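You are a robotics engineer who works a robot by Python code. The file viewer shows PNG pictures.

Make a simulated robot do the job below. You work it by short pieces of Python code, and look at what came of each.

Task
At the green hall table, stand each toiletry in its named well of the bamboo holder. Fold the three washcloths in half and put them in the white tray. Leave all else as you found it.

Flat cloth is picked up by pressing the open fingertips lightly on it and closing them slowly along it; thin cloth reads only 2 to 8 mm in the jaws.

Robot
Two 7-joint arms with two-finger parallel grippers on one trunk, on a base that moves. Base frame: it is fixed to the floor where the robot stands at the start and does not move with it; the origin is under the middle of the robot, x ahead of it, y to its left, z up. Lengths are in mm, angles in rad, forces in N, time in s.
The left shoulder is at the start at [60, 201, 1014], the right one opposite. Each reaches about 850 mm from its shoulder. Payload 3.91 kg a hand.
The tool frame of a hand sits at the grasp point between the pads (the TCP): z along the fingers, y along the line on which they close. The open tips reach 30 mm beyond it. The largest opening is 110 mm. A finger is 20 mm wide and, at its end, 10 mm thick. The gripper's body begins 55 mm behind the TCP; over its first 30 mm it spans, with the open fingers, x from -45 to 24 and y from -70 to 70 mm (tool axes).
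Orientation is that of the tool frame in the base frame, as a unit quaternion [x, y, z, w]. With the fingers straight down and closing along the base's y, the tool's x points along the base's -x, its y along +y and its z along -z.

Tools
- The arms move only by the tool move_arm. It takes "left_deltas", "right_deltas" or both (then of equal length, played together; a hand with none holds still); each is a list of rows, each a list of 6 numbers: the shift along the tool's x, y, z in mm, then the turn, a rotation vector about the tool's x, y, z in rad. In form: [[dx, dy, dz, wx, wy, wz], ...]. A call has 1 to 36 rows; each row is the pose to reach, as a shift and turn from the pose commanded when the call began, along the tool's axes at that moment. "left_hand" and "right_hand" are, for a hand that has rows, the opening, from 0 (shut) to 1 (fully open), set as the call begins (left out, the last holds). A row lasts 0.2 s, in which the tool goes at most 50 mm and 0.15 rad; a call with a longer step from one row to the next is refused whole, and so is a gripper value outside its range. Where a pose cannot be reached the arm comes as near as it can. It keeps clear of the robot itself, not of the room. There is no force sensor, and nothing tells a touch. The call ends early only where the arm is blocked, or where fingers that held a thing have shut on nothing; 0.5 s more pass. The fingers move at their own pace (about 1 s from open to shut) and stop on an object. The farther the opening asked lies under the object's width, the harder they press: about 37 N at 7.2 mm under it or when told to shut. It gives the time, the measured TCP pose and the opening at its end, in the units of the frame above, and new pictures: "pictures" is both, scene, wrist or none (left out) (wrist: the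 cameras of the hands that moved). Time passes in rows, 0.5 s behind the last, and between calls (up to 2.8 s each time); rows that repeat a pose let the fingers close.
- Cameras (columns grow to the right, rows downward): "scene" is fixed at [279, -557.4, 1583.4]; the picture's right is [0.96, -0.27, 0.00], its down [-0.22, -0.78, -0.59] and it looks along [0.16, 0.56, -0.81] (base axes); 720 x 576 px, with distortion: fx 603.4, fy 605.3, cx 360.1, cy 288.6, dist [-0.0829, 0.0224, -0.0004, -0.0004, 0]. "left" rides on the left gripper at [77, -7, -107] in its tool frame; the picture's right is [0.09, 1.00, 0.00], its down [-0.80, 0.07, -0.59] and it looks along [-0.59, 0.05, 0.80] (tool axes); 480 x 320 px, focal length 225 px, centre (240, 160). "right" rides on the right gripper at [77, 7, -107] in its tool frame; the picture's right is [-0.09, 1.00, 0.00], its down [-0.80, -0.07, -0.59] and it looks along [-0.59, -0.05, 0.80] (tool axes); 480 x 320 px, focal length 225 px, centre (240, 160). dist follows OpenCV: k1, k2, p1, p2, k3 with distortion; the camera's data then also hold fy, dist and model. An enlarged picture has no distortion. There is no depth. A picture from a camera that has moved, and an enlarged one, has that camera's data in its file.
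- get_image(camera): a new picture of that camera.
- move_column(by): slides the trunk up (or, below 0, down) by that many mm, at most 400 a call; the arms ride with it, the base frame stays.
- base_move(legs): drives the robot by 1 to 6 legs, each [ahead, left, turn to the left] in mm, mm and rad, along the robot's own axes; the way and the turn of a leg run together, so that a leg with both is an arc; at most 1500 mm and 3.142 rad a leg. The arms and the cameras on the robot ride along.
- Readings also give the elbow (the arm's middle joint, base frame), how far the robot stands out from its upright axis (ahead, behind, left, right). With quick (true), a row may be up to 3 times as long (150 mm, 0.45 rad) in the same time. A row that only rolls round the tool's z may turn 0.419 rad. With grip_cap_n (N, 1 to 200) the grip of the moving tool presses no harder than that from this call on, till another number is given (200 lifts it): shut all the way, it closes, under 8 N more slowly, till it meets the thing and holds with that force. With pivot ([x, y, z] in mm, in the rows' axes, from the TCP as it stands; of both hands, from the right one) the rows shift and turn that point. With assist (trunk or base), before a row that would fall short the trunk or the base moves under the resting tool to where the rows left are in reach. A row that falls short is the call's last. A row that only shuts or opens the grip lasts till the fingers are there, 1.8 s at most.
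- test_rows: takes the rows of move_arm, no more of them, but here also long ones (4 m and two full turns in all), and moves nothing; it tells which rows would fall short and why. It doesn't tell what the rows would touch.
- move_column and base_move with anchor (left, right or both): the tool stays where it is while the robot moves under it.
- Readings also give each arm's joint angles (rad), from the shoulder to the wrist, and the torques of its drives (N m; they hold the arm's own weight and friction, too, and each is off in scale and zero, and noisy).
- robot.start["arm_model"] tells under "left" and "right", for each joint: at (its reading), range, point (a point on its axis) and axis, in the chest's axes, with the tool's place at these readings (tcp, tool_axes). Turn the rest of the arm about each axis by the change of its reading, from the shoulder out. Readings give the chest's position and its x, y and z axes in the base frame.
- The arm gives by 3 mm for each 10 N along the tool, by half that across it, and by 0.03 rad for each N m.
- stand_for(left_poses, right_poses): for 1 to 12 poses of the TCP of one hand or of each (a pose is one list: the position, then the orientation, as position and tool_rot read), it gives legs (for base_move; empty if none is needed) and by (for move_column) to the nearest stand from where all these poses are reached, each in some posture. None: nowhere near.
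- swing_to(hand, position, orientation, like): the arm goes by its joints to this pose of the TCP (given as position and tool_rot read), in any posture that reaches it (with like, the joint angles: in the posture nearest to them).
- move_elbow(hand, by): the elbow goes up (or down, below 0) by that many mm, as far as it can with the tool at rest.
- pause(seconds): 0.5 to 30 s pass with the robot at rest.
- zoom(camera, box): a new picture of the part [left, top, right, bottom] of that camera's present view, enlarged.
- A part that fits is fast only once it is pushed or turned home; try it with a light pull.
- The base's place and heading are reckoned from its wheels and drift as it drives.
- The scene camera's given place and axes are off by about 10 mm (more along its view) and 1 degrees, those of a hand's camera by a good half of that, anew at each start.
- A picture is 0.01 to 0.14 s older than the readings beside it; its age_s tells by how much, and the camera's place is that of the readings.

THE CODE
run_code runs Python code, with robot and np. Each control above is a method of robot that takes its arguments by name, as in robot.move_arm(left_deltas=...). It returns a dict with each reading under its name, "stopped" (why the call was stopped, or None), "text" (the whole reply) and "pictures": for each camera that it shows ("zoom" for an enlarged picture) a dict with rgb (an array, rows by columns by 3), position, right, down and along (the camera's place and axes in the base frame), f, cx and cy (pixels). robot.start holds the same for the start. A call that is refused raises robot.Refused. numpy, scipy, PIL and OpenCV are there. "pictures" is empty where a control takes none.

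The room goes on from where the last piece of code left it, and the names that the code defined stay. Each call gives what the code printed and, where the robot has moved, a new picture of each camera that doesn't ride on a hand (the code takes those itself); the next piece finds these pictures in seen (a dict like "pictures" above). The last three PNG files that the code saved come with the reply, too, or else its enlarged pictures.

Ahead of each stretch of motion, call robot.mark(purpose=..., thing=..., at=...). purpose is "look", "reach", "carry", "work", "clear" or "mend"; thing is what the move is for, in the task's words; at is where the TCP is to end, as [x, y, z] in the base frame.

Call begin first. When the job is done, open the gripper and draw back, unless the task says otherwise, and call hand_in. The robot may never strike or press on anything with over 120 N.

Request:
begin()

```text
The code runs in /workdir/runs/start0.
time_s: 0.0
left_position: [332.9, 464.1, 944.0]
left_tool_rot: [0.0, 1.0, -0.001, -0.001]
left_grip_width: 110.0
left_joint angles: [0.581, 0.143, -0.059, 1.813, -0.323, 0.997, -0.489]
left_joint torques: [-2.06, -9.76, 1.69, -4.6, -0.05, 0.01, 0.05]
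left_elbow: [100.0, 341.0, 1319.0]
right_position: [430.3, -309.1, 965.0]
right_tool_rot: [0.0, 1.0, 0.0, 0.0]
right_grip_width: 110.0
right_joint angles: [0.079, 0.281, -0.061, 1.759, -0.375, 1.082, 0.037]
right_joint torques: [-5.88, -10.77, 2.59, -4.76, -0.04, 0.1, -0.06]
right_elbow: [153.0, -320.0, 1317.0]
trunk travel left (down, up): [-458.0, 132.0]
robot x, y, heading: [-2.6, 3.9, -0.004]
stands out: [480.0, 290.0, 530.0, 380.0]
chest position: [1.4, 0.3, 1014.0]
chest axes: [[1.0, 0.0, -0.0014], [0.0, 1.0, -0.0003], [0.0014, 0.0003, 1.0]]
at 0 s; pictures: scene
```

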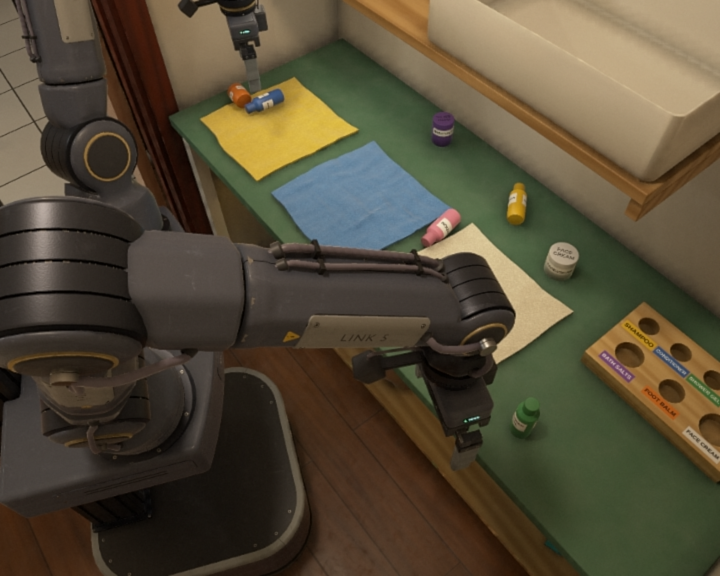

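```python
import numpy as np, json
from PIL import Image
print({k:(v if k not in('pictures','text') else None) for k,v in robot.start.items()})
p=robot.start['pictures']['scene']
print({k:v for k,v in p.items() if k!='rgb'})
def save(pic,name,scale=1):
    im=Image.fromarray(np.asarray(pic['rgb']).astype(np.uint8))
    if scale!=1: im=im.resize((int(im.width*scale),int(im.height*scale)),Image.LANCZOS)
    im.save(name)
L=robot.get_image(camera='left')['pictures']['left']; save(L,'l.png',2)
R=robot.get_image(camera='right')['pictures']['right']; save(R,'r.png',2)
S=robot.get_image(camera='scene')['pictures']['scene']; save(S,'s.png',2)
print({k:v for k,v in L.items() if k!='rgb'})
print({k:v for k,v in R.items() if k!='rgb'})
```

```text
{'stopped': None, 'text': None, 'time_s': 0.0, 'left_position': [332.9, 464.1, 944.0], 'left_tool_rot': [0.0, 1.0, -0.001, -0.001], 'left_grip_width': 110.0, 'left_joint angles': [0.581, 0.143, -0.059, 1.813, -0.323, 0.997, -0.489], 'left_joint torques': [-2.06, -9.76, 1.69, -4.6, -0.05, 0.01, 0.05], 'left_elbow': [100.0, 341.0, 1319.0], 'right_position': [430.3, -309.1, 965.0], 'right_tool_rot': [0.0, 1.0, 0.0, 0.0], 'right_grip_width': 110.0, 'right_joint angles': [0.079, 0.281, -0.061, 1.759, -0.375, 1.082, 0.037], 'right_joint torques': [-5.88, -10.77, 2.59, -4.76, -0.04, 0.1, -0.06], 'right_elbow': [153.0, -320.0, 1317.0], 'trunk travel left (down, up)': [-458.0, 132.0], 'robot x, y, heading': [-2.6, 3.9, -0.004], 'stands out': [480.0, 290.0, 530.0, 380.0], 'chest position': [1.4, 0.3, 1014.0], 'chest axes': [[1.0, 0.0, -0.0014], [0.0, 1.0, -0.0003], [0.0014, 0.0003, 1.0]], 'pictures': None, 'arm_model': {'left': {'at': [0.58189, 0.14347, -0.05934, 1.8127, -0.32289, 0.99623, -0.48817], 'range': [[-2.25147, 2.25147], [-1.46608, 2.05949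], [-2.56563, 2.56563], [0.03491, 2.6529], [-2.86234, 2.86234], [-2.00713, 2.00713], [-3.00197, 3.00197]], 'point': [[58.8, 146.0, -150.8], [58.6, 201.1, 0.4], [70.6, 243.0, 91.9], [98.6, 340.7, 305.6], [172.6, 380.0, 251.4], [330.0, 463.6, 136.3], [330.1, 463.6, 66.3]], 'axis': [[-0.0013, 0.3426, 0.9395], [-0.5492, 0.7849, -0.287], [-0.1182, -0.4129, -0.9031], [-0.5973, 0.7561, -0.2676], [-0.7419, -0.3941, 0.5425], [-0.4697, 0.8828, -0.0011], [-0.0015, 0.0004, 1.0]], 'slides': [False, False, False, False, False, False, False], 'tcp': [330.4, 463.5, -68.7], 'tool_axes': [[-1.0, -0.0008, -0.0015], [-0.0008, 1.0, -0.0004], [0.0015, -0.0004, -1.0]]}, 'right': {'at': [0.07854, 0.28065, -0.06126, 1.75877, -0.37455, 1.08298, 0.03665], 'range': [[-2.25147, 2.25147], [-1.46608, 2.05949], [-2.56563, 2.56563], [0.03491, 2.6529], [-2.86234, 2.86234], [-2.00713, 2.00713], [-3.00197, 3.00197]], 'point': [[58.8, -146.5, -150.9], [58.6, -201.7, 0.2], [86.5, -237.2, 91.0], [151.5, -320.1, 302.9], [239.7, -316.8, 256.3], [427.2, -309.8, 157.2], [427.3, -309.8, 87.2]], 'axis': [[0.0013, 0.3432, -0.9393], [0.078, 0.9364, 0.3422], [0.2749, -0.3502, 0.8955], [0.1365, 0.9361, 0.3242], [0.8837, 0.0328, -0.467], [-0.0368, 0.9993, 0.0007], [0.0019, 0.0008, -1.0]], 'slides': [False, False, False, False, False, False, False], 'tcp': [427.6, -309.6, -47.8], 'tool_axes': [[-1.0, -0.0001, -0.0019], [-0.0001, 1.0, 0.0008], [0.0019, 0.0008, -1.0]]}}}
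{'position': array([ 279. , -557.4, 1583.4]), 'right': array([ 0.9617, -0.2741,  0.    ]), 'down': array([-0.2218, -0.7783, -0.5874]), 'along': array([ 0.161 ,  0.5649, -0.8093]), 'f': 603.4, 'cx': 360.1, 'cy': 288.6, 'fy': 605.3, 'dist': array([-0.0829,  0.0224, -0.0004, -0.0004,  0.    ]), 'model': 'radial', 'age_s': 0.119}
{'position': array([ 255.7,  456.9, 1051.9]), 'right': array([-8.800e-02,  9.962e-01,  3.000e-04]), 'down': array([0.8021, 0.0707, 0.593 ]), 'along': array([ 0.5908,  0.0524, -0.8052]), 'f': 224.8, 'cx': 240.0, 'cy': 160.0, 'age_s': 0.131}
{'position': array([ 352.6, -302.4, 1072.9]), 'right': array([0.0887, 0.996 , 0.0014]), 'down': array([ 0.8016, -0.0722,  0.5935]), 'along': array([ 0.5913, -0.0515, -0.8048]), 'f': 224.8, 'cx': 240.0, 'cy': 160.0, 'age_s': 0.113}
at 0 s; pictures: l.png, r.png, s.png
```

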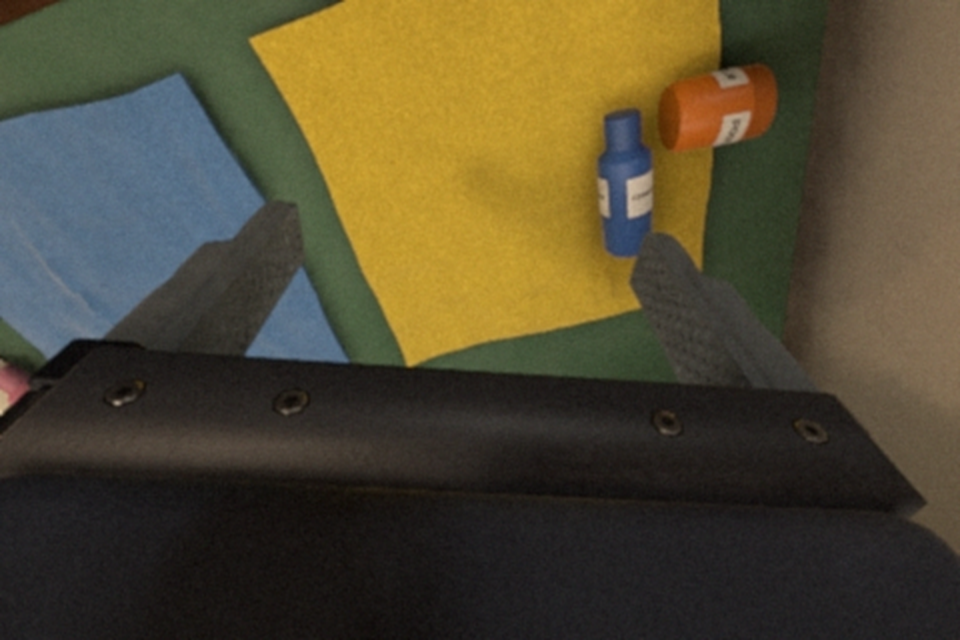

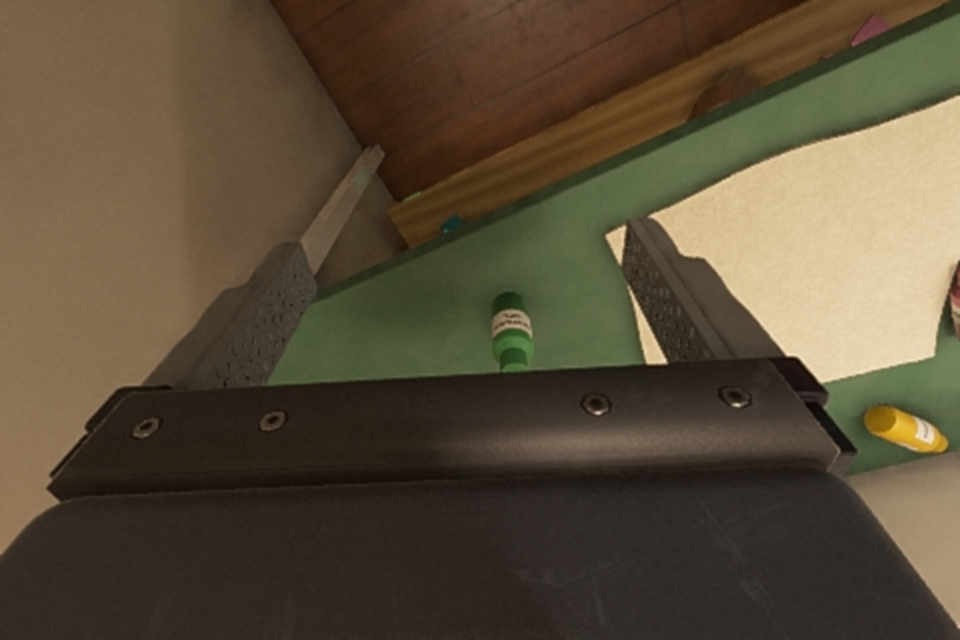

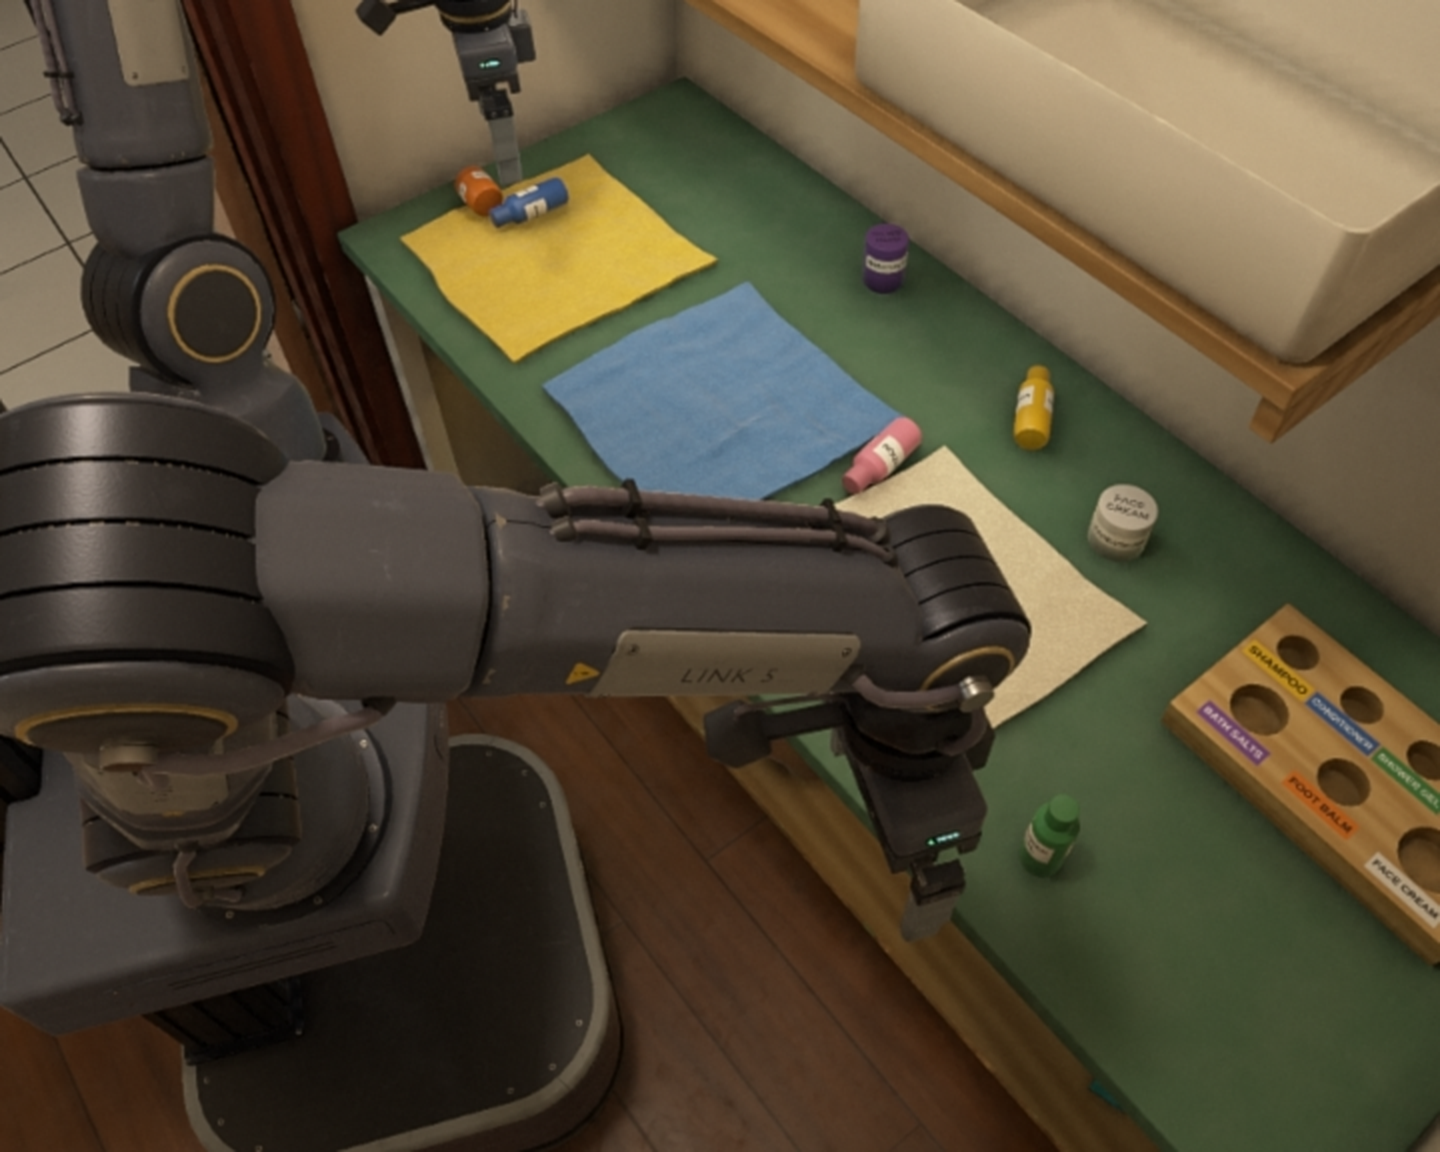

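```python
def zoom(cam,box,name=None):
    z=robot.zoom(camera=cam,box=box)['pictures']['zoom']
    if name: save(z,name)
    return z
z1=zoom('scene',[570,290,720,490],'z1.png')
z2=zoom('scene',[400,0,720,256],'z2.png')
z3=zoom('scene',[400,150,600,310],'z3.png')
print({k:v for k,v in z1.items() if k!='rgb'}, z1['rgb'].shape)
```

```text
{'position': array([ 279. , -557.4, 1583.4]), 'right': array([ 0.9617, -0.2741,  0.    ]), 'down': array([-0.2218, -0.7783, -0.5874]), 'along': array([ 0.161 ,  0.5649, -0.8093]), 'f': 1685.3, 'cx': -338.5, 'cy': -4.1, 'age_s': 0.119} (579, 720, 3)
at 0 s; pictures: z1.png, z2.png, z3.png
```

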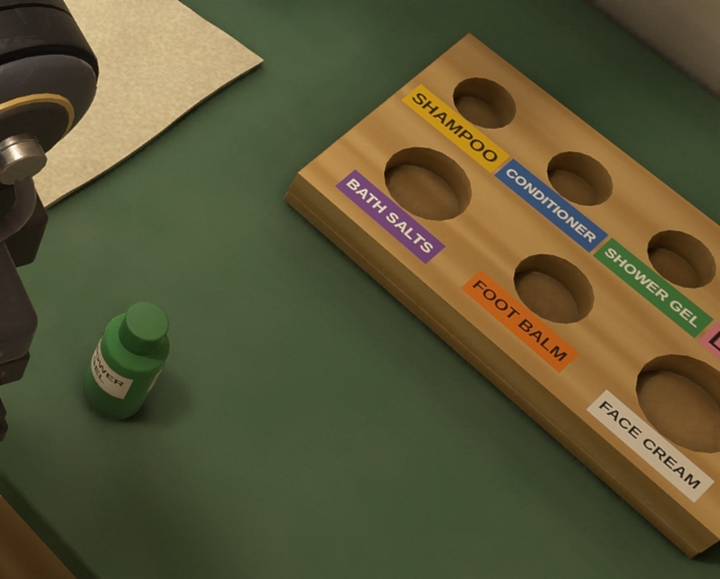

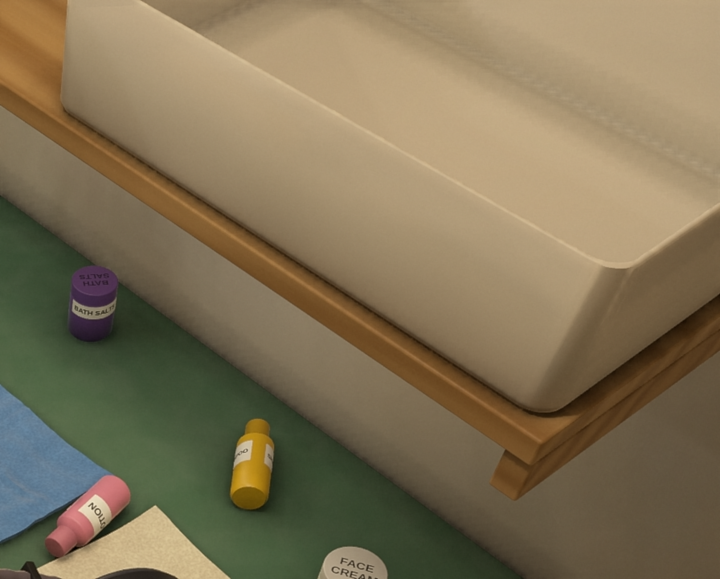

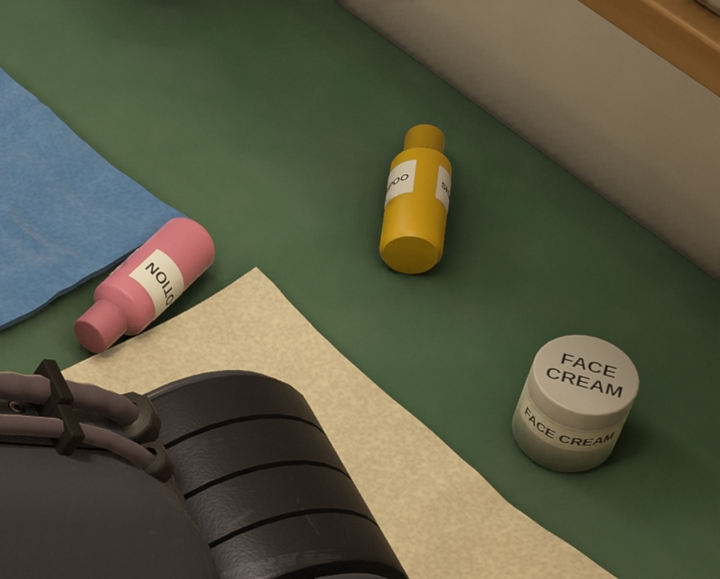

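```python
import cv2
from scipy.spatial.transform import Rotation as Rot
np.set_printoptions(precision=1,suppress=True,linewidth=150)
def ray(pic,u,v):
    f=pic['f']; fy=pic.get('fy',f)
    if pic.get('dist') is not None:
        K=np.array([[f,0,pic['cx']],[0,fy,pic['cy']],[0,0,1.]])
        x,y=cv2.undistortPoints(np.array([[[u,v]]],float),K,np.array(pic['dist']))[0,0]
    else:
        x=(u-pic['cx'])/f; y=(v-pic['cy'])/fy
    d=np.array(pic['along'])+x*np.array(pic['right'])+y*np.array(pic['down'])
    return np.array(pic['position'],float), d/np.linalg.norm(d)
def onz(pic,u,v,z):
    o,d=ray(pic,u,v); return o+d*(z-o[2])/d[2]
def tri(*obs):
    A=np.zeros((3,3));b=np.zeros(3);rs=[]
    for pic,u,v in obs:
        o,d=ray(pic,u,v);M=np.eye(3)-np.outer(d,d);A+=M;b+=M@o;rs.append((o,M))
    p=np.linalg.solve(A,b)
    return p,[round(float(np.linalg.norm(M@(p-o))),1) for o,M in rs]
def proj(pic,P):
    q=np.array(P,float)-pic['position']
    x=q@pic['right']/(q@pic['along']);y=q@pic['down']/(q@pic['along'])
    if pic.get('dist') is not None:
        k1,k2,p1,p2,k3=pic['dist'];r2=x*x+y*y;s=1+k1*r2+k2*r2*r2+k3*r2**3
        x,y=x*s+2*p1*x*y+p2*(r2+2*x*x),y*s+p1*(r2+2*y*y)+2*p2*x*y
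    return np.array([pic['cx']+pic['f']*x,pic['cy']+pic.get('fy',pic['f'])*y])
S0,L0,R0=S,L,R
print(tri((S,515/2,360/2),(L,250/2,40/2)))
print(tri((S,717/2,260/2),(L,410/2,366/2)))
print(tri((S,543/2,387/2),(L,180/2,73/2)))
print(tri((S,945/2,446/2),(R,936/2,356/2)))
print('yellow btl',tri((S,1033/2,410/2),(R,905/2,428/2)))
print('green btl',tri((S,1050/2,840/2),(R,512/2,328/2)))
zl=zoom('left',[280,10,420,140],'z1.png')
zs=zoom('scene',[160,20,380,196],'z2.png')
zr=zoom('right',[160,0,480,213],'z3.png')
```

```text
(array([306.5, 329. , 752.1]), [15.9, 15.9])
(array([548.7, 419.7, 745.9]), [8.4, 8.4])
(array([326.7, 284. , 751.9]), [15.3, 15.3])
(array([698.7, 135.7, 723.1]), [2.8, 2.8])
yellow btl (array([795.1, 143. , 735.8]), [0.3, 0.3])
green btl (array([ 601.1, -288. ,  763.4]), [10.8, 10.8])
at 0 s; pictures: z1.png, z2.png, z3.png
```

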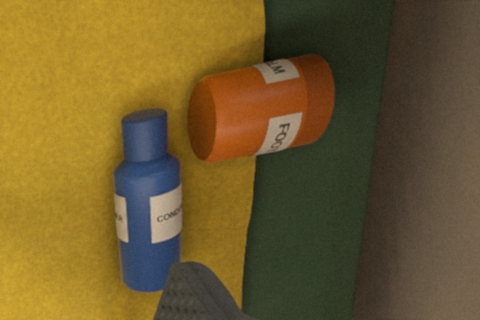

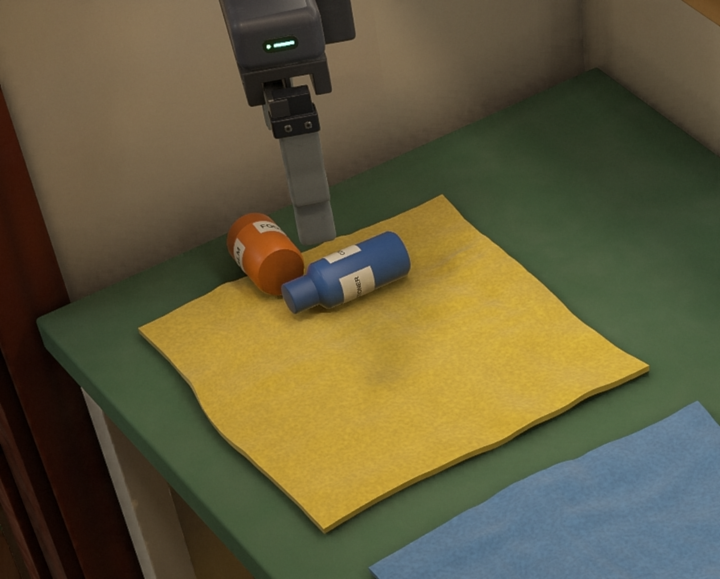

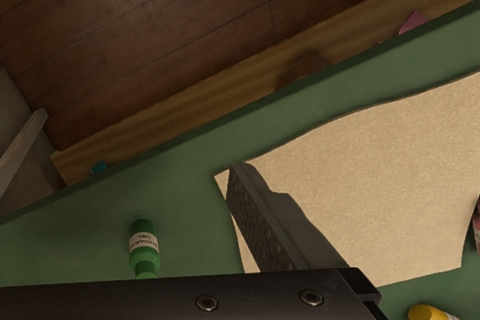

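```python
def topview(pic,z,x0,x1,y0,y1,s=1.0,grid=100):
    # image: up=+x, left=+y
    xs=np.arange(x1,x0,-1/s); ys=np.arange(y1,y0,-1/s)
    X,Y=np.meshgrid(xs,ys,indexing='ij')
    P=np.stack([X,Y,np.full_like(X,z)],-1)
    q=P-pic['position']; w=q@pic['along']
    x=q@pic['right']/w;y=q@pic['down']/w
    bad=(w<=0)|(x*x+y*y>3)
    if pic.get('dist') is not None:
        k1,k2,p1,p2,k3=pic['dist'];r2=x*x+y*y;sc=1+k1*r2+k2*r2*r2+k3*r2**3
        x,y=x*sc+2*p1*x*y+p2*(r2+2*x*x),y*sc+p1*(r2+2*y*y)+2*p2*x*y
    u=(pic['cx']+pic['f']*x).astype(np.float32);v=(pic['cy']+pic.get('fy',pic['f'])*y).astype(np.float32)
    u[bad]=-10
    im=cv2.remap(np.asarray(pic['rgb']).astype(np.uint8),u,v,cv2.INTER_CUBIC)
    if grid:
        ov=im.copy()
        for gx in np.arange(np.ceil(x0/grid)*grid,x1,grid):
            r=int(round((x1-gx)*s));cv2.line(ov,(0,r),(im.shape[1],r),(255,255,255),1)
        for gy in np.arange(np.ceil(y0/grid)*grid,y1,grid):
            c=int(round((y1-gy)*s));cv2.line(ov,(c,0),(c,im.shape[0]),(255,255,255),1)
        im=cv2.addWeighted(im,0.7,ov,0.3,0)
        for gx in np.arange(np.ceil(x0/grid)*grid,x1,grid):
            r=int(round((x1-gx)*s));cv2.putText(im,str(int(gx)),(2,r-2),0,0.4,(255,255,0),1)
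        for gy in np.arange(np.ceil(y0/grid)*grid,y1,grid):
            c=int(round((y1-gy)*s));cv2.putText(im,str(int(gy)),(c+2,12),0,0.4,(255,255,0),1)
    return im
Image.fromarray(topview(S,740,100,1150,-750,900,0.85)).save('t1.png')
Image.fromarray(topview(L,740,100,1150,-750,900,0.85)).save('t2.png')
Image.fromarray(topview(R,740,100,1150,-750,900,0.85)).save('t3.png')
```

```text
at 0 s; pictures: t1.png, t2.png, t3.png
```

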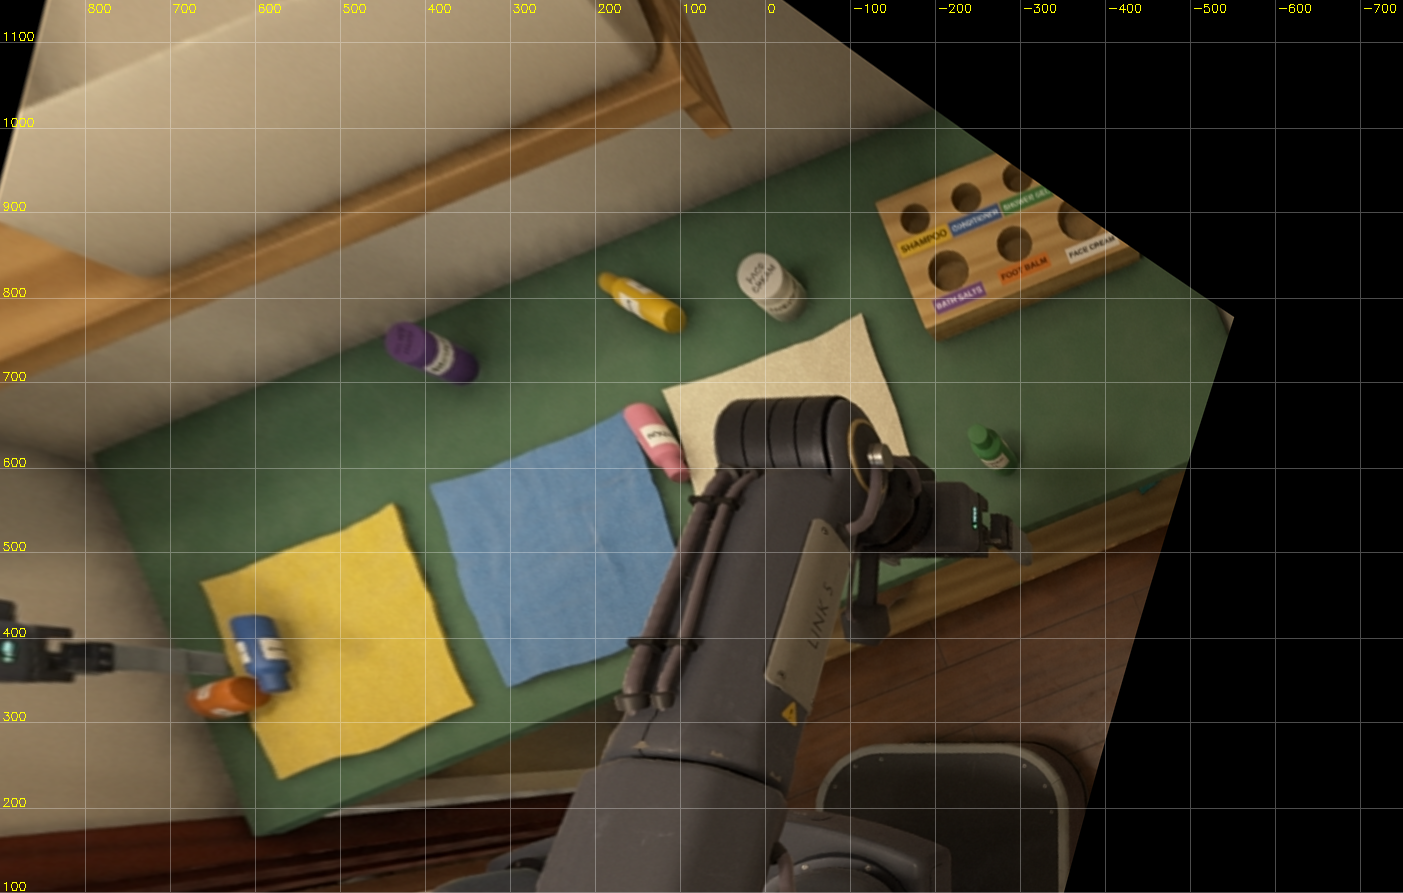

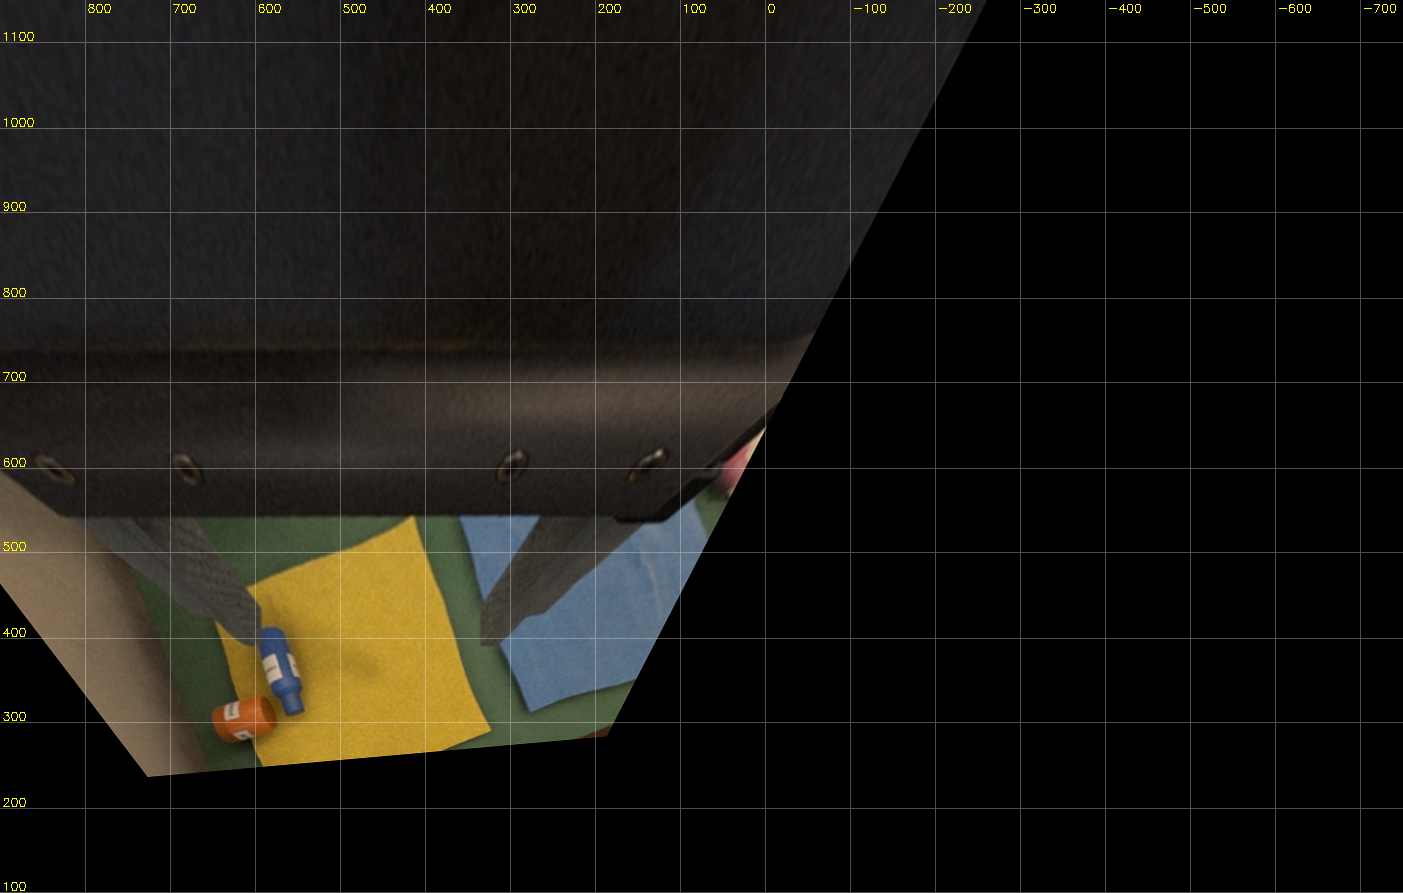

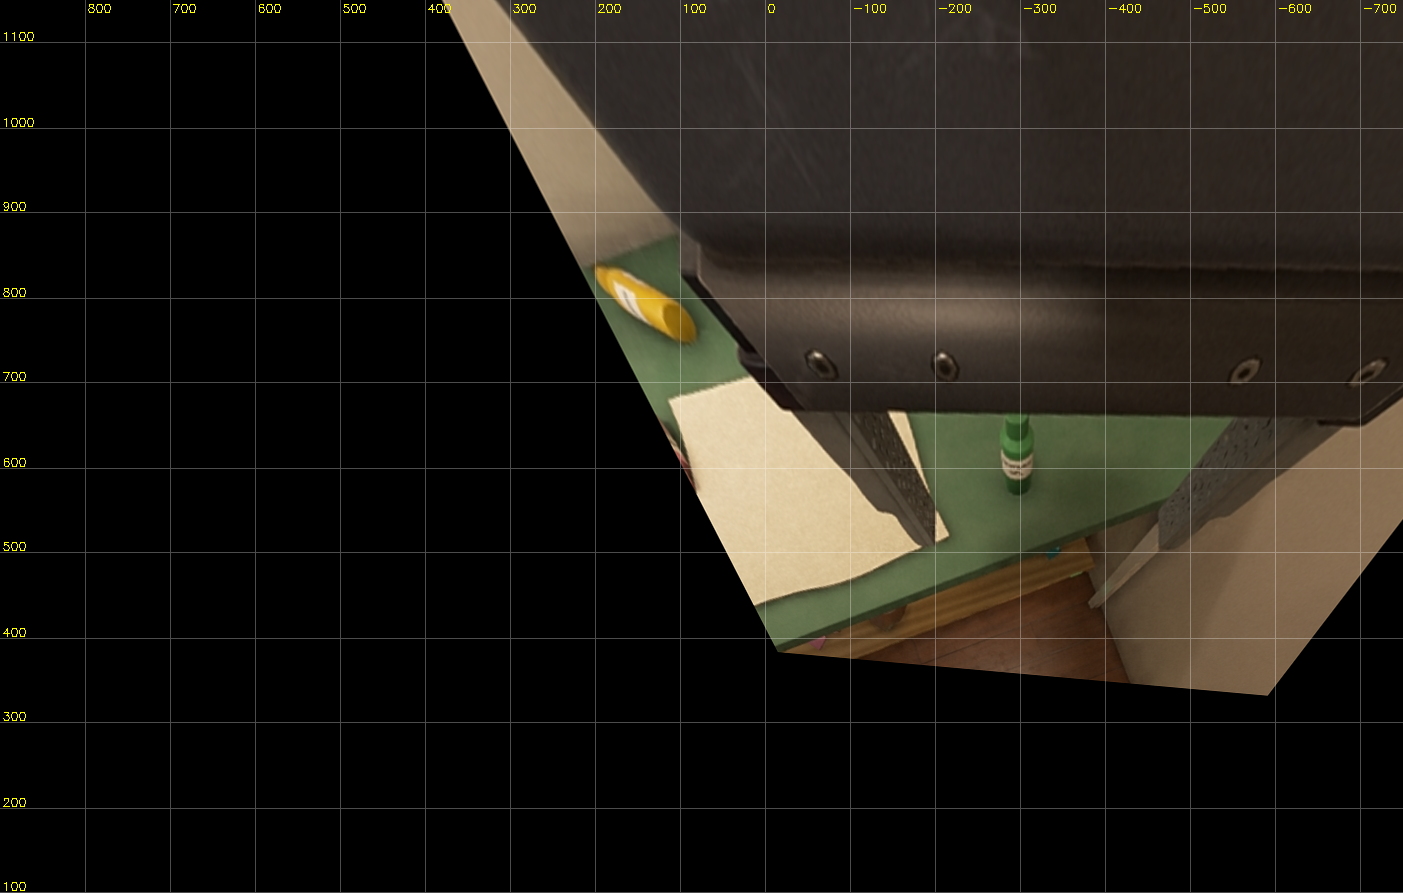

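```python
th=np.radians(22); U=np.array([np.cos(th),np.sin(th),0]); V=np.array([-np.sin(th),np.cos(th),0]); EZ=np.array([0,0,1.])
def uv(p): return np.array([p@U,p@V,p[2]])
print('table corners',[uv(onz(S,*q,740)) for q in [(169,117),(342,39),(720,322),(585,575),(280,242)]])
for z in (1050,1100,1150,1200):
    print(z,'shelf corner',uv(onz(S,650,187,z)),'tray FR',uv(onz(S,650,181,z)),'FL',uv(onz(S,429,41,z)),'far junction',uv(onz(S,520,15,z)),uv(onz(S,720,97,z)))
for z in (150,200,250,300):
    print(z,[onz(S,*q,z) for q in [(240,368),(280,395),(311,520),(285,565),(95,550)]])
za=zoom('left',[110,80,190,160],'z1.png')
zb=zoom('left',[290,95,370,175],'z2.png')
zc=zoom('scene',[560,0,720,128],'z3.png')
print(za['rgb'].shape, za['f'],za['cx'],za['cy'])
```

```text
table corners [array([379.7, 490.6, 740. ]), array([864.8, 499. , 740. ]), array([ 867.8, -571.7,  740. ]), array([ 374.3, -685.9,  740. ]), array([374.8,  34.8, 740. ])]
1050 shelf corner [ 677.2 -417.1 1050. ] tray FR [ 686.4 -410.5 1050. ] FL [ 671.1   -1.5 1050. ] far junction [ 847.5  -34.4 1050. ] [ 925.3 -368.  1050. ]
1100 shelf corner [ 618.4 -436.3 1100. ] tray FR [ 626.7 -430.3 1100. ] FL [ 612.9  -59.6 1100. ] far junction [ 772.7  -89.4 1100. ] [ 843.2 -391.8 1100. ]
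1150 shelf corner [ 559.6 -455.4 1150. ] tray FR [ 567.1 -450.1 1150. ] FL [ 554.6 -117.7 1150. ] far junction [ 698.  -144.4 1150. ] [ 761.2 -415.5 1150. ]
1200 shelf corner [ 500.8 -474.6 1200. ] tray FR [ 507.4 -469.8 1200. ] FL [ 496.4 -175.8 1200. ] far junction [ 623.2 -199.5 1200. ] [ 679.1 -439.3 1200. ]
150 [array([181.2, 278.5, 150. ]), array([269.1, 171.2, 150. ]), array([ 273.3, -161.9,  150. ]), array([ 194.2, -242.9,  150. ]), array([-220.4,  -99.1,  150. ])]
200 [array([184.6, 249.4, 200. ]), array([269.4, 145.8, 200. ]), array([ 273.5, -175.7,  200. ]), array([ 197.2, -253.9,  200. ]), array([-203., -115.,  200.])]
250 [array([188. , 220.2, 250. ]), array([269.8, 120.3, 250. ]), array([ 273.7, -189.5,  250. ]), array([ 200.1, -264.9,  250. ]), array([-185.6, -131. ,  250. ])]
300 [array([191.4, 191.1, 300. ]), array([270.1,  94.9, 300. ]), array([ 273.9, -203.3,  300. ]), array([ 203.1, -275.8,  300. ]), array([-168.1, -147. ,  300. ])]
(320, 480, 3) 899.0 600.0 320.0
at 0 s; pictures: z1.png, z2.png, z3.png
```

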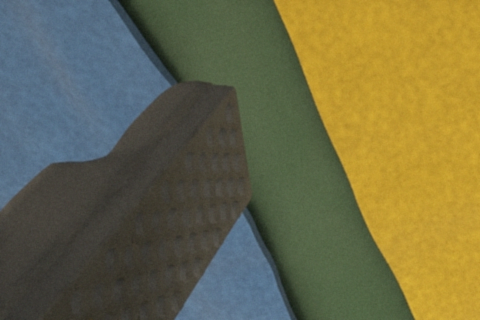

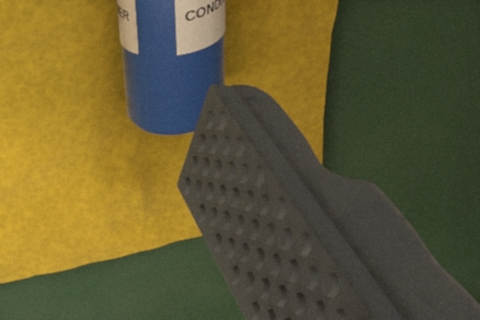

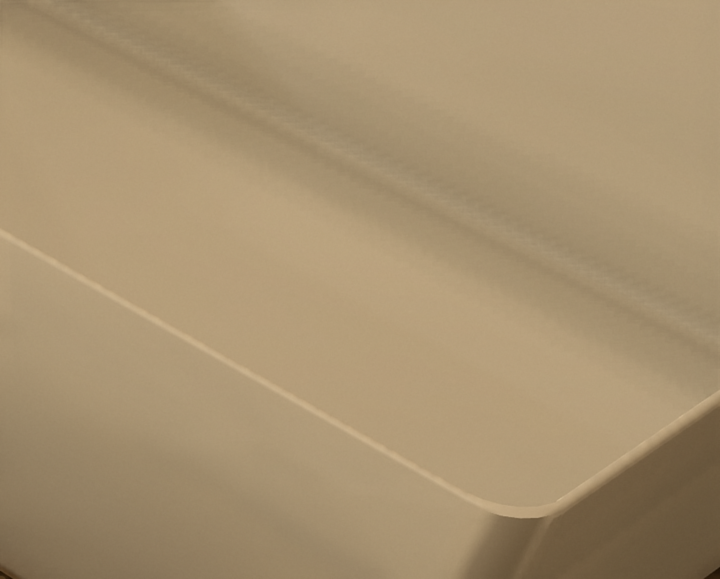

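```python
for z in (1050,1100,1150,1200):
    print(z,'far junction',uv(onz(zc,45,10,z+3)),uv(onz(zc,700,345,z+3)),'FR',uv(onz(S,650,181,z)))
    for h in (60,80,100): print('     rim',h,uv(onz(zc,0,232,z+h)),uv(onz(zc,490,508,z+h)),uv(onz(zc,560,503,z+h)),uv(onz(zc,719,392,z+h)))
def pose(r,h):
    return np.array(r[h+'_position'],float),Rot.from_quat(r[h+'_tool_rot']).as_matrix()
p,Rm=pose(robot.start,'left')
for nm,pic,pts in (('a',za,[(235,87),(250,200)]),('b',zb,[(211,86),(178,184)])):
    for q in pts:
        o,d=ray(pic,*q); o=Rm.T@(o-p); d=Rm.T@d
        print(nm,'z=30:',o+d*(30-o[2])/d[2],' |y|=55:',o+d*((55 if d[1]>0 else -55)-o[1])/d[1])
zr1=zoom('right',[105,100,185,180],'z1.png')
zr2=zoom('right',[280,90,360,170],'z2.png')
zr3=zoom('right',[120,0,300,120],'z3.png')
```

```text
1050 far junction [ 957.4  -46.  1053. ] [ 962.2 -340.8 1053. ] FR [ 686.4 -410.5 1050. ]
     rim 60 [ 737.5 -192.6 1110. ] [ 741.6 -378.6 1110. ] [ 760.1 -390.  1110. ] [ 846.8 -388.4 1110. ]
     rim 80 [ 708.4 -210.8 1130. ] [ 712.4 -388.8 1130. ] [ 730.1 -399.8 1130. ] [ 813.1 -398.3 1130. ]
     rim 100 [ 679.4 -228.9 1150. ] [ 683.2 -399.1 1150. ] [ 700.1 -409.5 1150. ] [ 779.4 -408.1 1150. ]
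1100 far junction [ 871.8 -100.3 1103. ] [ 876.2 -367.2 1103. ] FR [ 626.7 -430.3 1100. ]
     rim 60 [ 664.8 -237.9 1160. ] [ 668.5 -404.2 1160. ] [ 685.1 -414.4 1160. ] [ 762.6 -413.  1160. ]
     rim 80 [ 635.8 -256.  1180. ] [ 639.3 -414.5 1180. ] [ 655.1 -424.2 1180. ] [ 728.9 -422.9 1180. ]
     rim 100 [ 606.7 -274.1 1200. ] [ 610.1 -424.7 1200. ] [ 625.1 -434.  1200. ] [ 695.3 -432.7 1200. ]
1150 far junction [ 786.3 -154.5 1153. ] [ 790.2 -393.7 1153. ] FR [ 567.1 -450.1 1150. ]
     rim 60 [ 592.2 -283.2 1210. ] [ 595.5 -429.8 1210. ] [ 610.1 -438.9 1210. ] [ 678.4 -437.6 1210. ]
     rim 80 [ 563.2 -301.3 1230. ] [ 566.3 -440.1 1230. ] [ 580.1 -448.6 1230. ] [ 644.8 -447.5 1230. ]
     rim 100 [ 534.1 -319.4 1250. ] [ 537.  -450.4 1250. ] [ 550.1 -458.4 1250. ] [ 611.1 -457.3 1250. ]
1200 far junction [ 700.7 -208.7 1203. ] [ 704.2 -420.1 1203. ] FR [ 507.4 -469.8 1200. ]
     rim 60 [ 519.6 -328.5 1260. ] [ 522.4 -455.5 1260. ] [ 535.1 -463.3 1260. ] [ 594.3 -462.2 1260. ]
     rim 80 [ 490.5 -346.6 1280. ] [ 493.2 -465.7 1280. ] [ 505.1 -473.1 1280. ] [ 560.6 -472.1 1280. ]
     rim 100 [ 461.5 -364.7 1300. ] [ 464. -476. 1300.] [ 475.1 -482.8 1300. ] [ 526.9 -481.9 1300. ]
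a z=30: [ 17.  -60.3  30. ]  |y|=55: [ 23.1 -55.   16.1]
a z=30: [ -3.6 -60.9  30. ]  |y|=55: [  5.3 -55.   14.9]
b z=30: [16.7 53.7 30. ]  |y|=55: [15.4 55.  33. ]
b z=30: [-2.6 53.6 30. ]  |y|=55: [-4.3 55.  33.1]
at 0 s; pictures: z1.png, z2.png, z3.png
```

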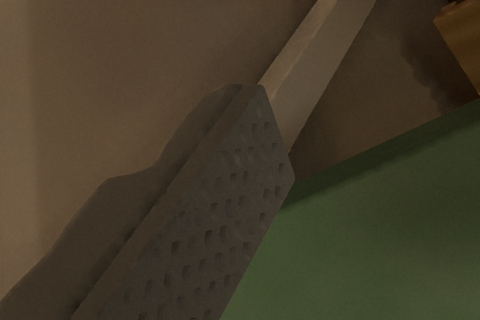

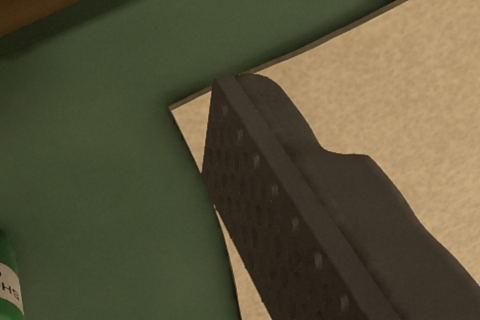

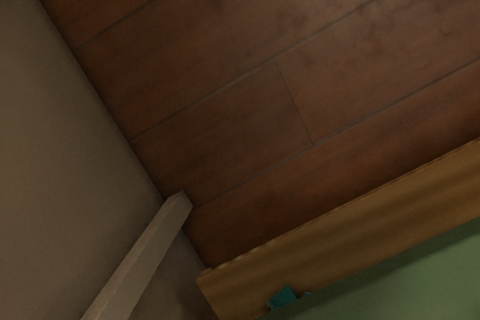

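```python
p,Rm=pose(robot.start,'right')
for nm,pic,pts in (('a',zr1,[(263,86),(295,178)]),('b',zr2,[(213,77),(201,175)])):
    for q in pts:
        o,d=ray(pic,*q); o=Rm.T@(o-p); d=Rm.T@d
        print(nm,'z=30:',o+d*(30-o[2])/d[2],' |y|=55:',o+d*((55 if d[1]>0 else -55)-o[1])/d[1])
for h,pic in (('left',L),('right',R)):
    p,Rm=pose(robot.start,h)
    print(h,Rm.T@(pic['position']-p),[np.round(Rm.T@pic[k],4).tolist() for k in('right','down','along')])
# wall/floor line on the right
for q in [(40,0),(165,195)]: print(uv(onz(zr3,*q,0)))
print('leg foot',uv(onz(zr3,185,198,0)))
# green bottle etc
zg=zoom('scene',[490,385,565,445],'z1.png')
zh=zoom('right',[216,130,296,196],'z2.png')
zi=zoom('scene',[215,65,305,137],'z3.png')
```

```text
a z=30: [ 14.  -59.4  30. ]  |y|=55: [ 18.3 -55.   20.9]
a z=30: [ -4.4 -59.6  30. ]  |y|=55: [  1.2 -55.   20.5]
b z=30: [13.2 49.2 30. ]  |y|=55: [ 4.4 55.  48.7]
b z=30: [-5.2 49.  30. ]  |y|=55: [-16.9  55.   49.4]
left [  77.4   -7.4 -107.7] [[0.088, 0.9962, -0.0021], [-0.8009, 0.0695, -0.5947], [-0.5924, 0.054, 0.8039]]
right [  77.7    6.7 -107.9] [[-0.0887, 0.996, -0.0014], [-0.8016, -0.0722, -0.5935], [-0.5913, -0.0515, 0.8048]]
[  44.4 -782.7    0. ]
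[ 352.9 -783.2    0. ]
leg foot [ 372.8 -755.3    0. ]
at 0 s; pictures: z1.png, z2.png, z3.png
```

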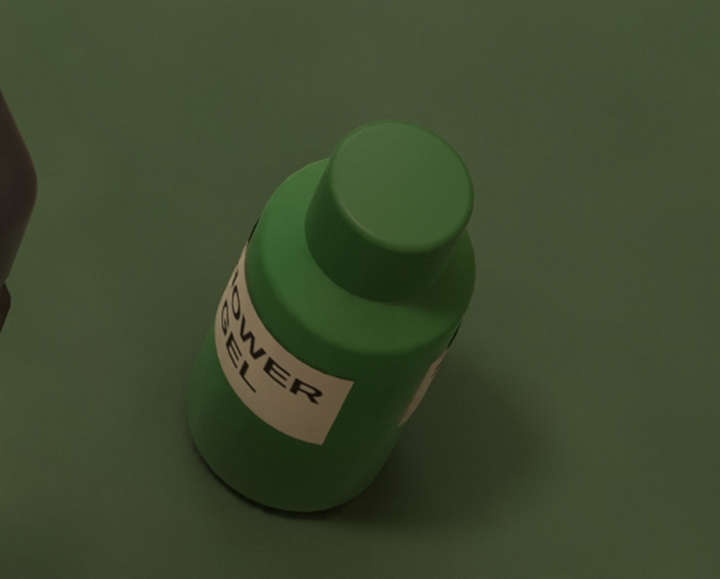

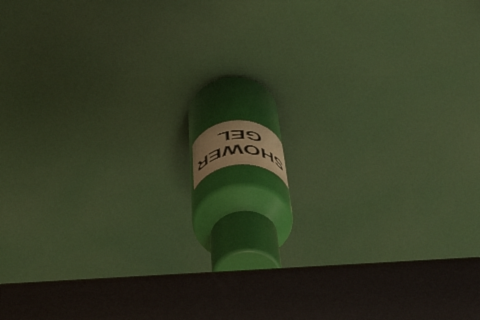

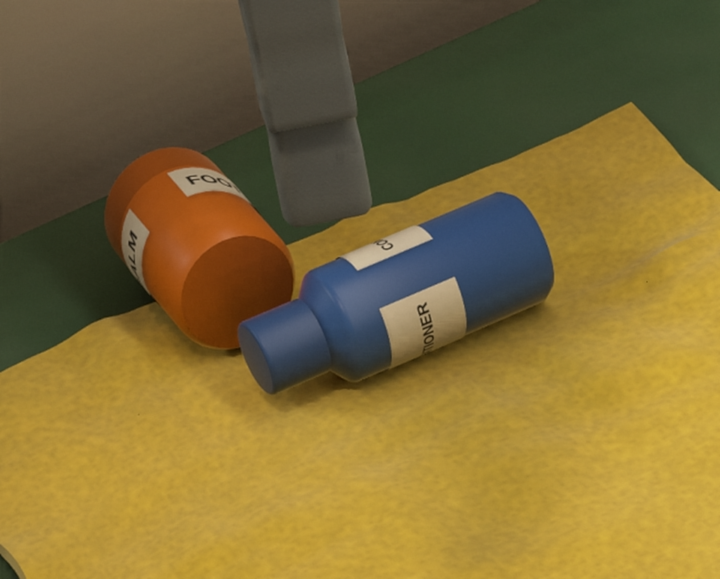

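```python
def crops(items,name,size=300,cols=4):
    # items: (label,cam,u,v,halfwidth) -> zoom pics, montage with ticks
    tiles=[];out={}
    for lab,cam,u,v,hw in items:
        W,H=(720,576) if cam=='scene' else (480,320)
        hh=hw*H/W
        cu=min(max(u,hw),W-hw);cv=min(max(v,hh),H-hh)
        z=robot.zoom(camera=cam,box=[int(round(cu-hw)),int(round(cv-hh)),int(round(cu+hw)),int(round(cv+hh))])['pictures']['zoom']
        full=robot.get_image(camera=cam)['pictures'][cam] if cam not in _full else _full[cam]
        _full[cam]=full
        o,d=ray(full,u,v); c=proj(z,o+d*500)
        x0=int(round(c[0]-50));y0=int(round(c[1]-50))
        M=np.array([[1,0,-x0],[0,1,-y0]],float)
        t=cv2.warpAffine(np.asarray(z['rgb']).astype(np.uint8),M,(100,100))
        t=cv2.resize(t,(size,size),interpolation=cv2.INTER_CUBIC)
        t=np.clip(255*(t/255.)**0.7,0,255).astype(np.uint8)
        cv2.putText(t,lab,(3,14),0,0.5,(255,255,255),1)
        tiles.append(t); out[lab]=(z,x0,y0,len(tiles)-1,size,cols)
    while len(tiles)%cols: tiles.append(np.zeros_like(tiles[0]))
    Image.fromarray(np.vstack([np.hstack(tiles[i:i+cols]) for i in range(0,len(tiles),cols)])).save(name)
    return out
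def fromcrop(out,lab,X,Y):
    z,x0,y0,i,size,cols=out[lab]
    return z,x0+((X-(i%cols)*size)+0.5)*100/size-0.5,y0+((Y-(i//cols)*size)+0.5)*100/size-0.5
_full={}
C1=crops([('sY1','scene',257.5,180,60),('sY2','scene',358,130,60),('sB1','scene',272,193,60),('sC1','scene',472,223,60),
 ('lY1','left',125,20,40),('lY2','left',205,183,40),('lB1','left',90,37,40),('rC1','right',468,178,40),
 ('sLtip','scene',254,91,60),('sRtip','scene',463,465,60),('rC3','right',303,117,40),('sC2','scene',573,312,60)],'c1.png')
C2=crops([('l1','left',62,196,40),('l2','left',146,201,40),('l3','left',333,211,40),('l4','left',405,215,40),
 ('r1','right',73,214,40),('r2','right',136,210,40),('r3','right',298,202,40),('r4','right',367,199,40),
 ('la','left',149,115,40),('lb','left',322,128,40),('ra','right',152,132,40),('rb','right',314,120,40)],'c2.png')
print([ (k,round(v[0]['f'])) for k,v in C1.items()])
```

```text
[('sY1', 3569), ('sY2', 3583), ('sB1', 3579), ('sC1', 3572), ('lY1', 1348), ('lY2', 1332), ('lB1', 1332), ('rC1', 1332), ('sLtip', 3507), ('sRtip', 3519), ('rC3', 1332), ('sC2', 3496)]
at 0 s; pictures: c1.png, c2.png
```

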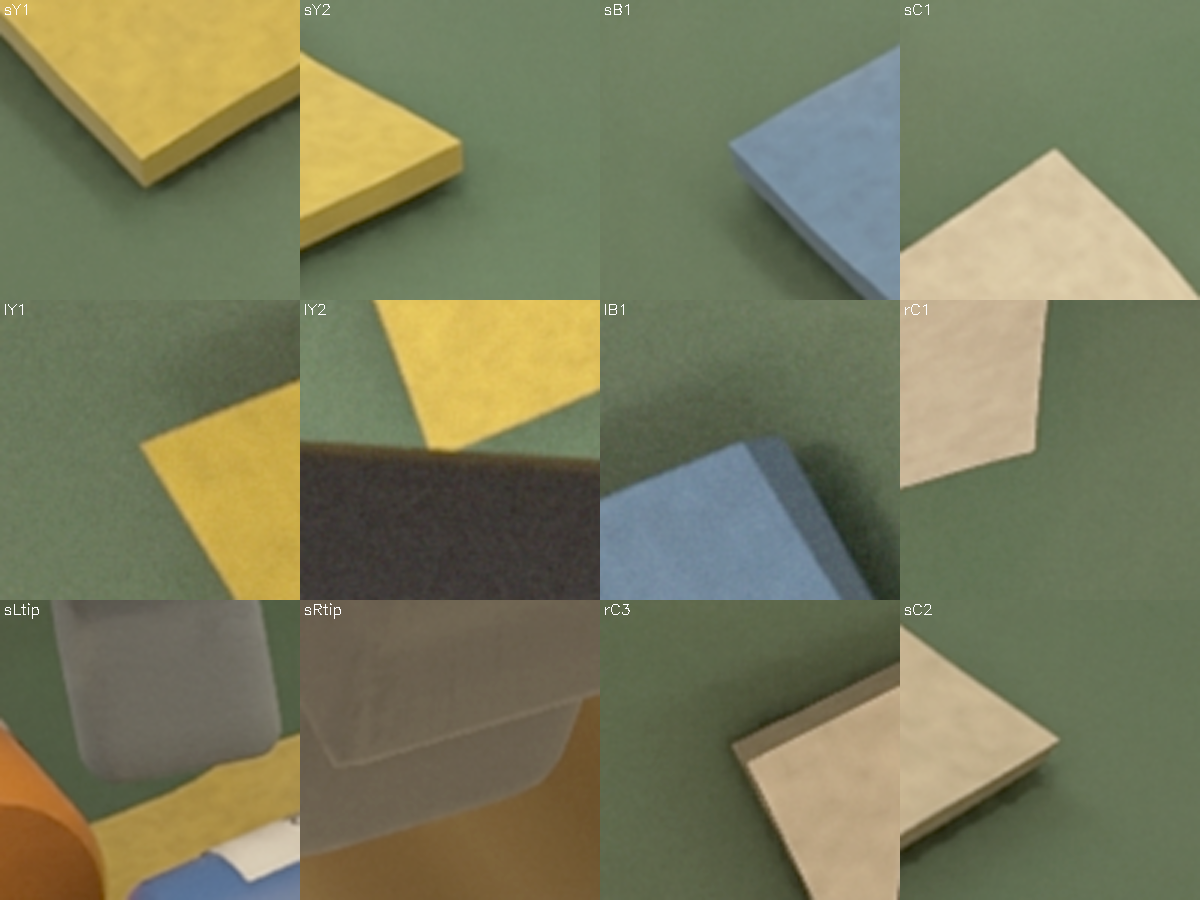

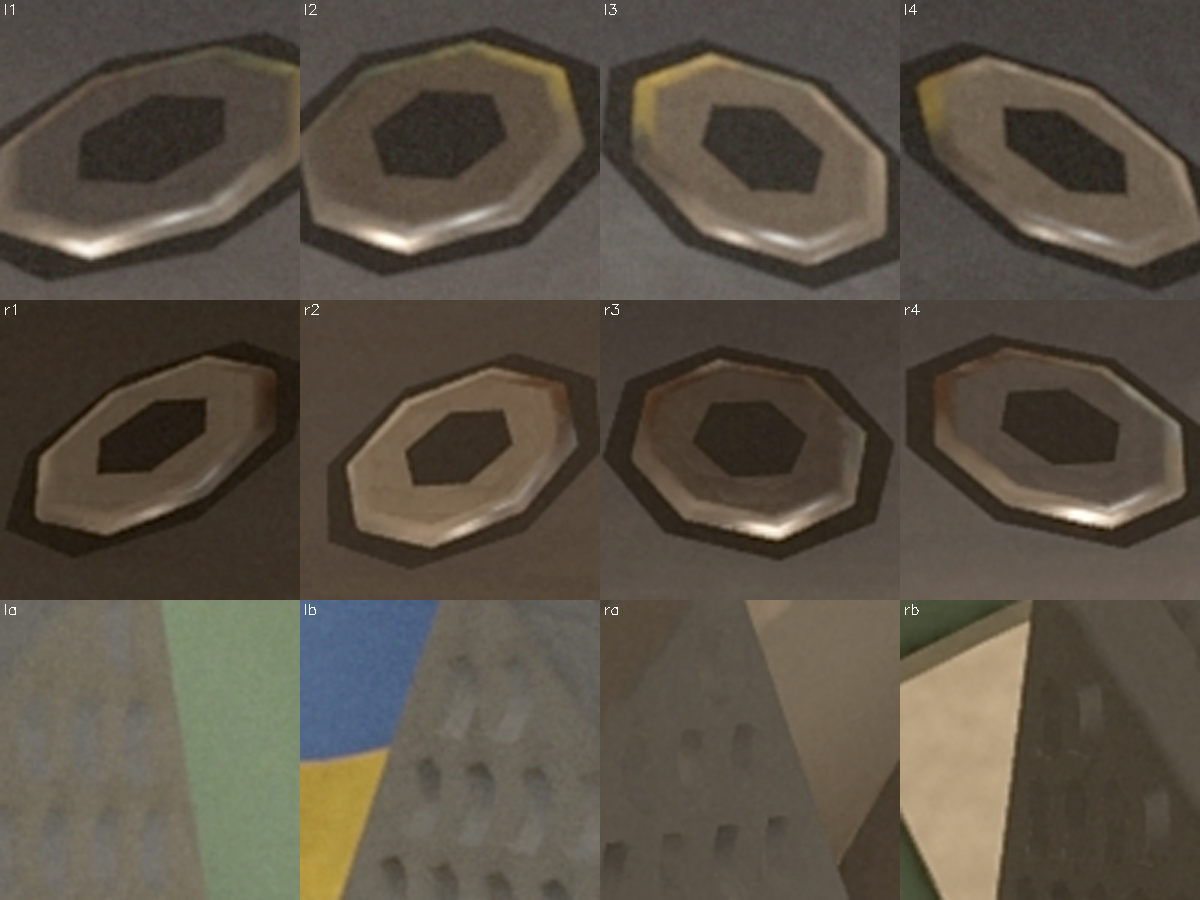

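```python
zt=zoom('scene',[425,420,505,484],'z1.png')
from scipy.optimize import least_squares
# nominal camera mounts in the tool frame
MOUNT={}
for h,sg in (('left',1),('right',-1)):
    al=np.array([-0.5918,0.0528*sg,0.8044]); al/=np.linalg.norm(al)
    rt=np.array([0.0884*sg,0.9961,0.0]); rt-=al*(rt@al); rt/=np.linalg.norm(rt)
    MOUNT[h]=(np.array([77.5,-7.0*sg,-107.7]),np.stack([rt,np.cross(al,rt),al],1))
def camR(pic): 
    M=np.stack([pic['right'],pic['down'],pic['along']],1); u_,_,vt=np.linalg.svd(M); return u_@vt
def nrm(pic,u,v):
    o,d=ray(pic,u,v); c=np.stack([pic['right'],pic['down'],pic['along']],1); c=np.linalg.solve(c,d); return c[:2]/c[2]
print(zt['f'],zt['cx'],zt['cy'])
```

```text
5305.0 -572.6 -1158.0
at 0 s; pictures: z1.png
```

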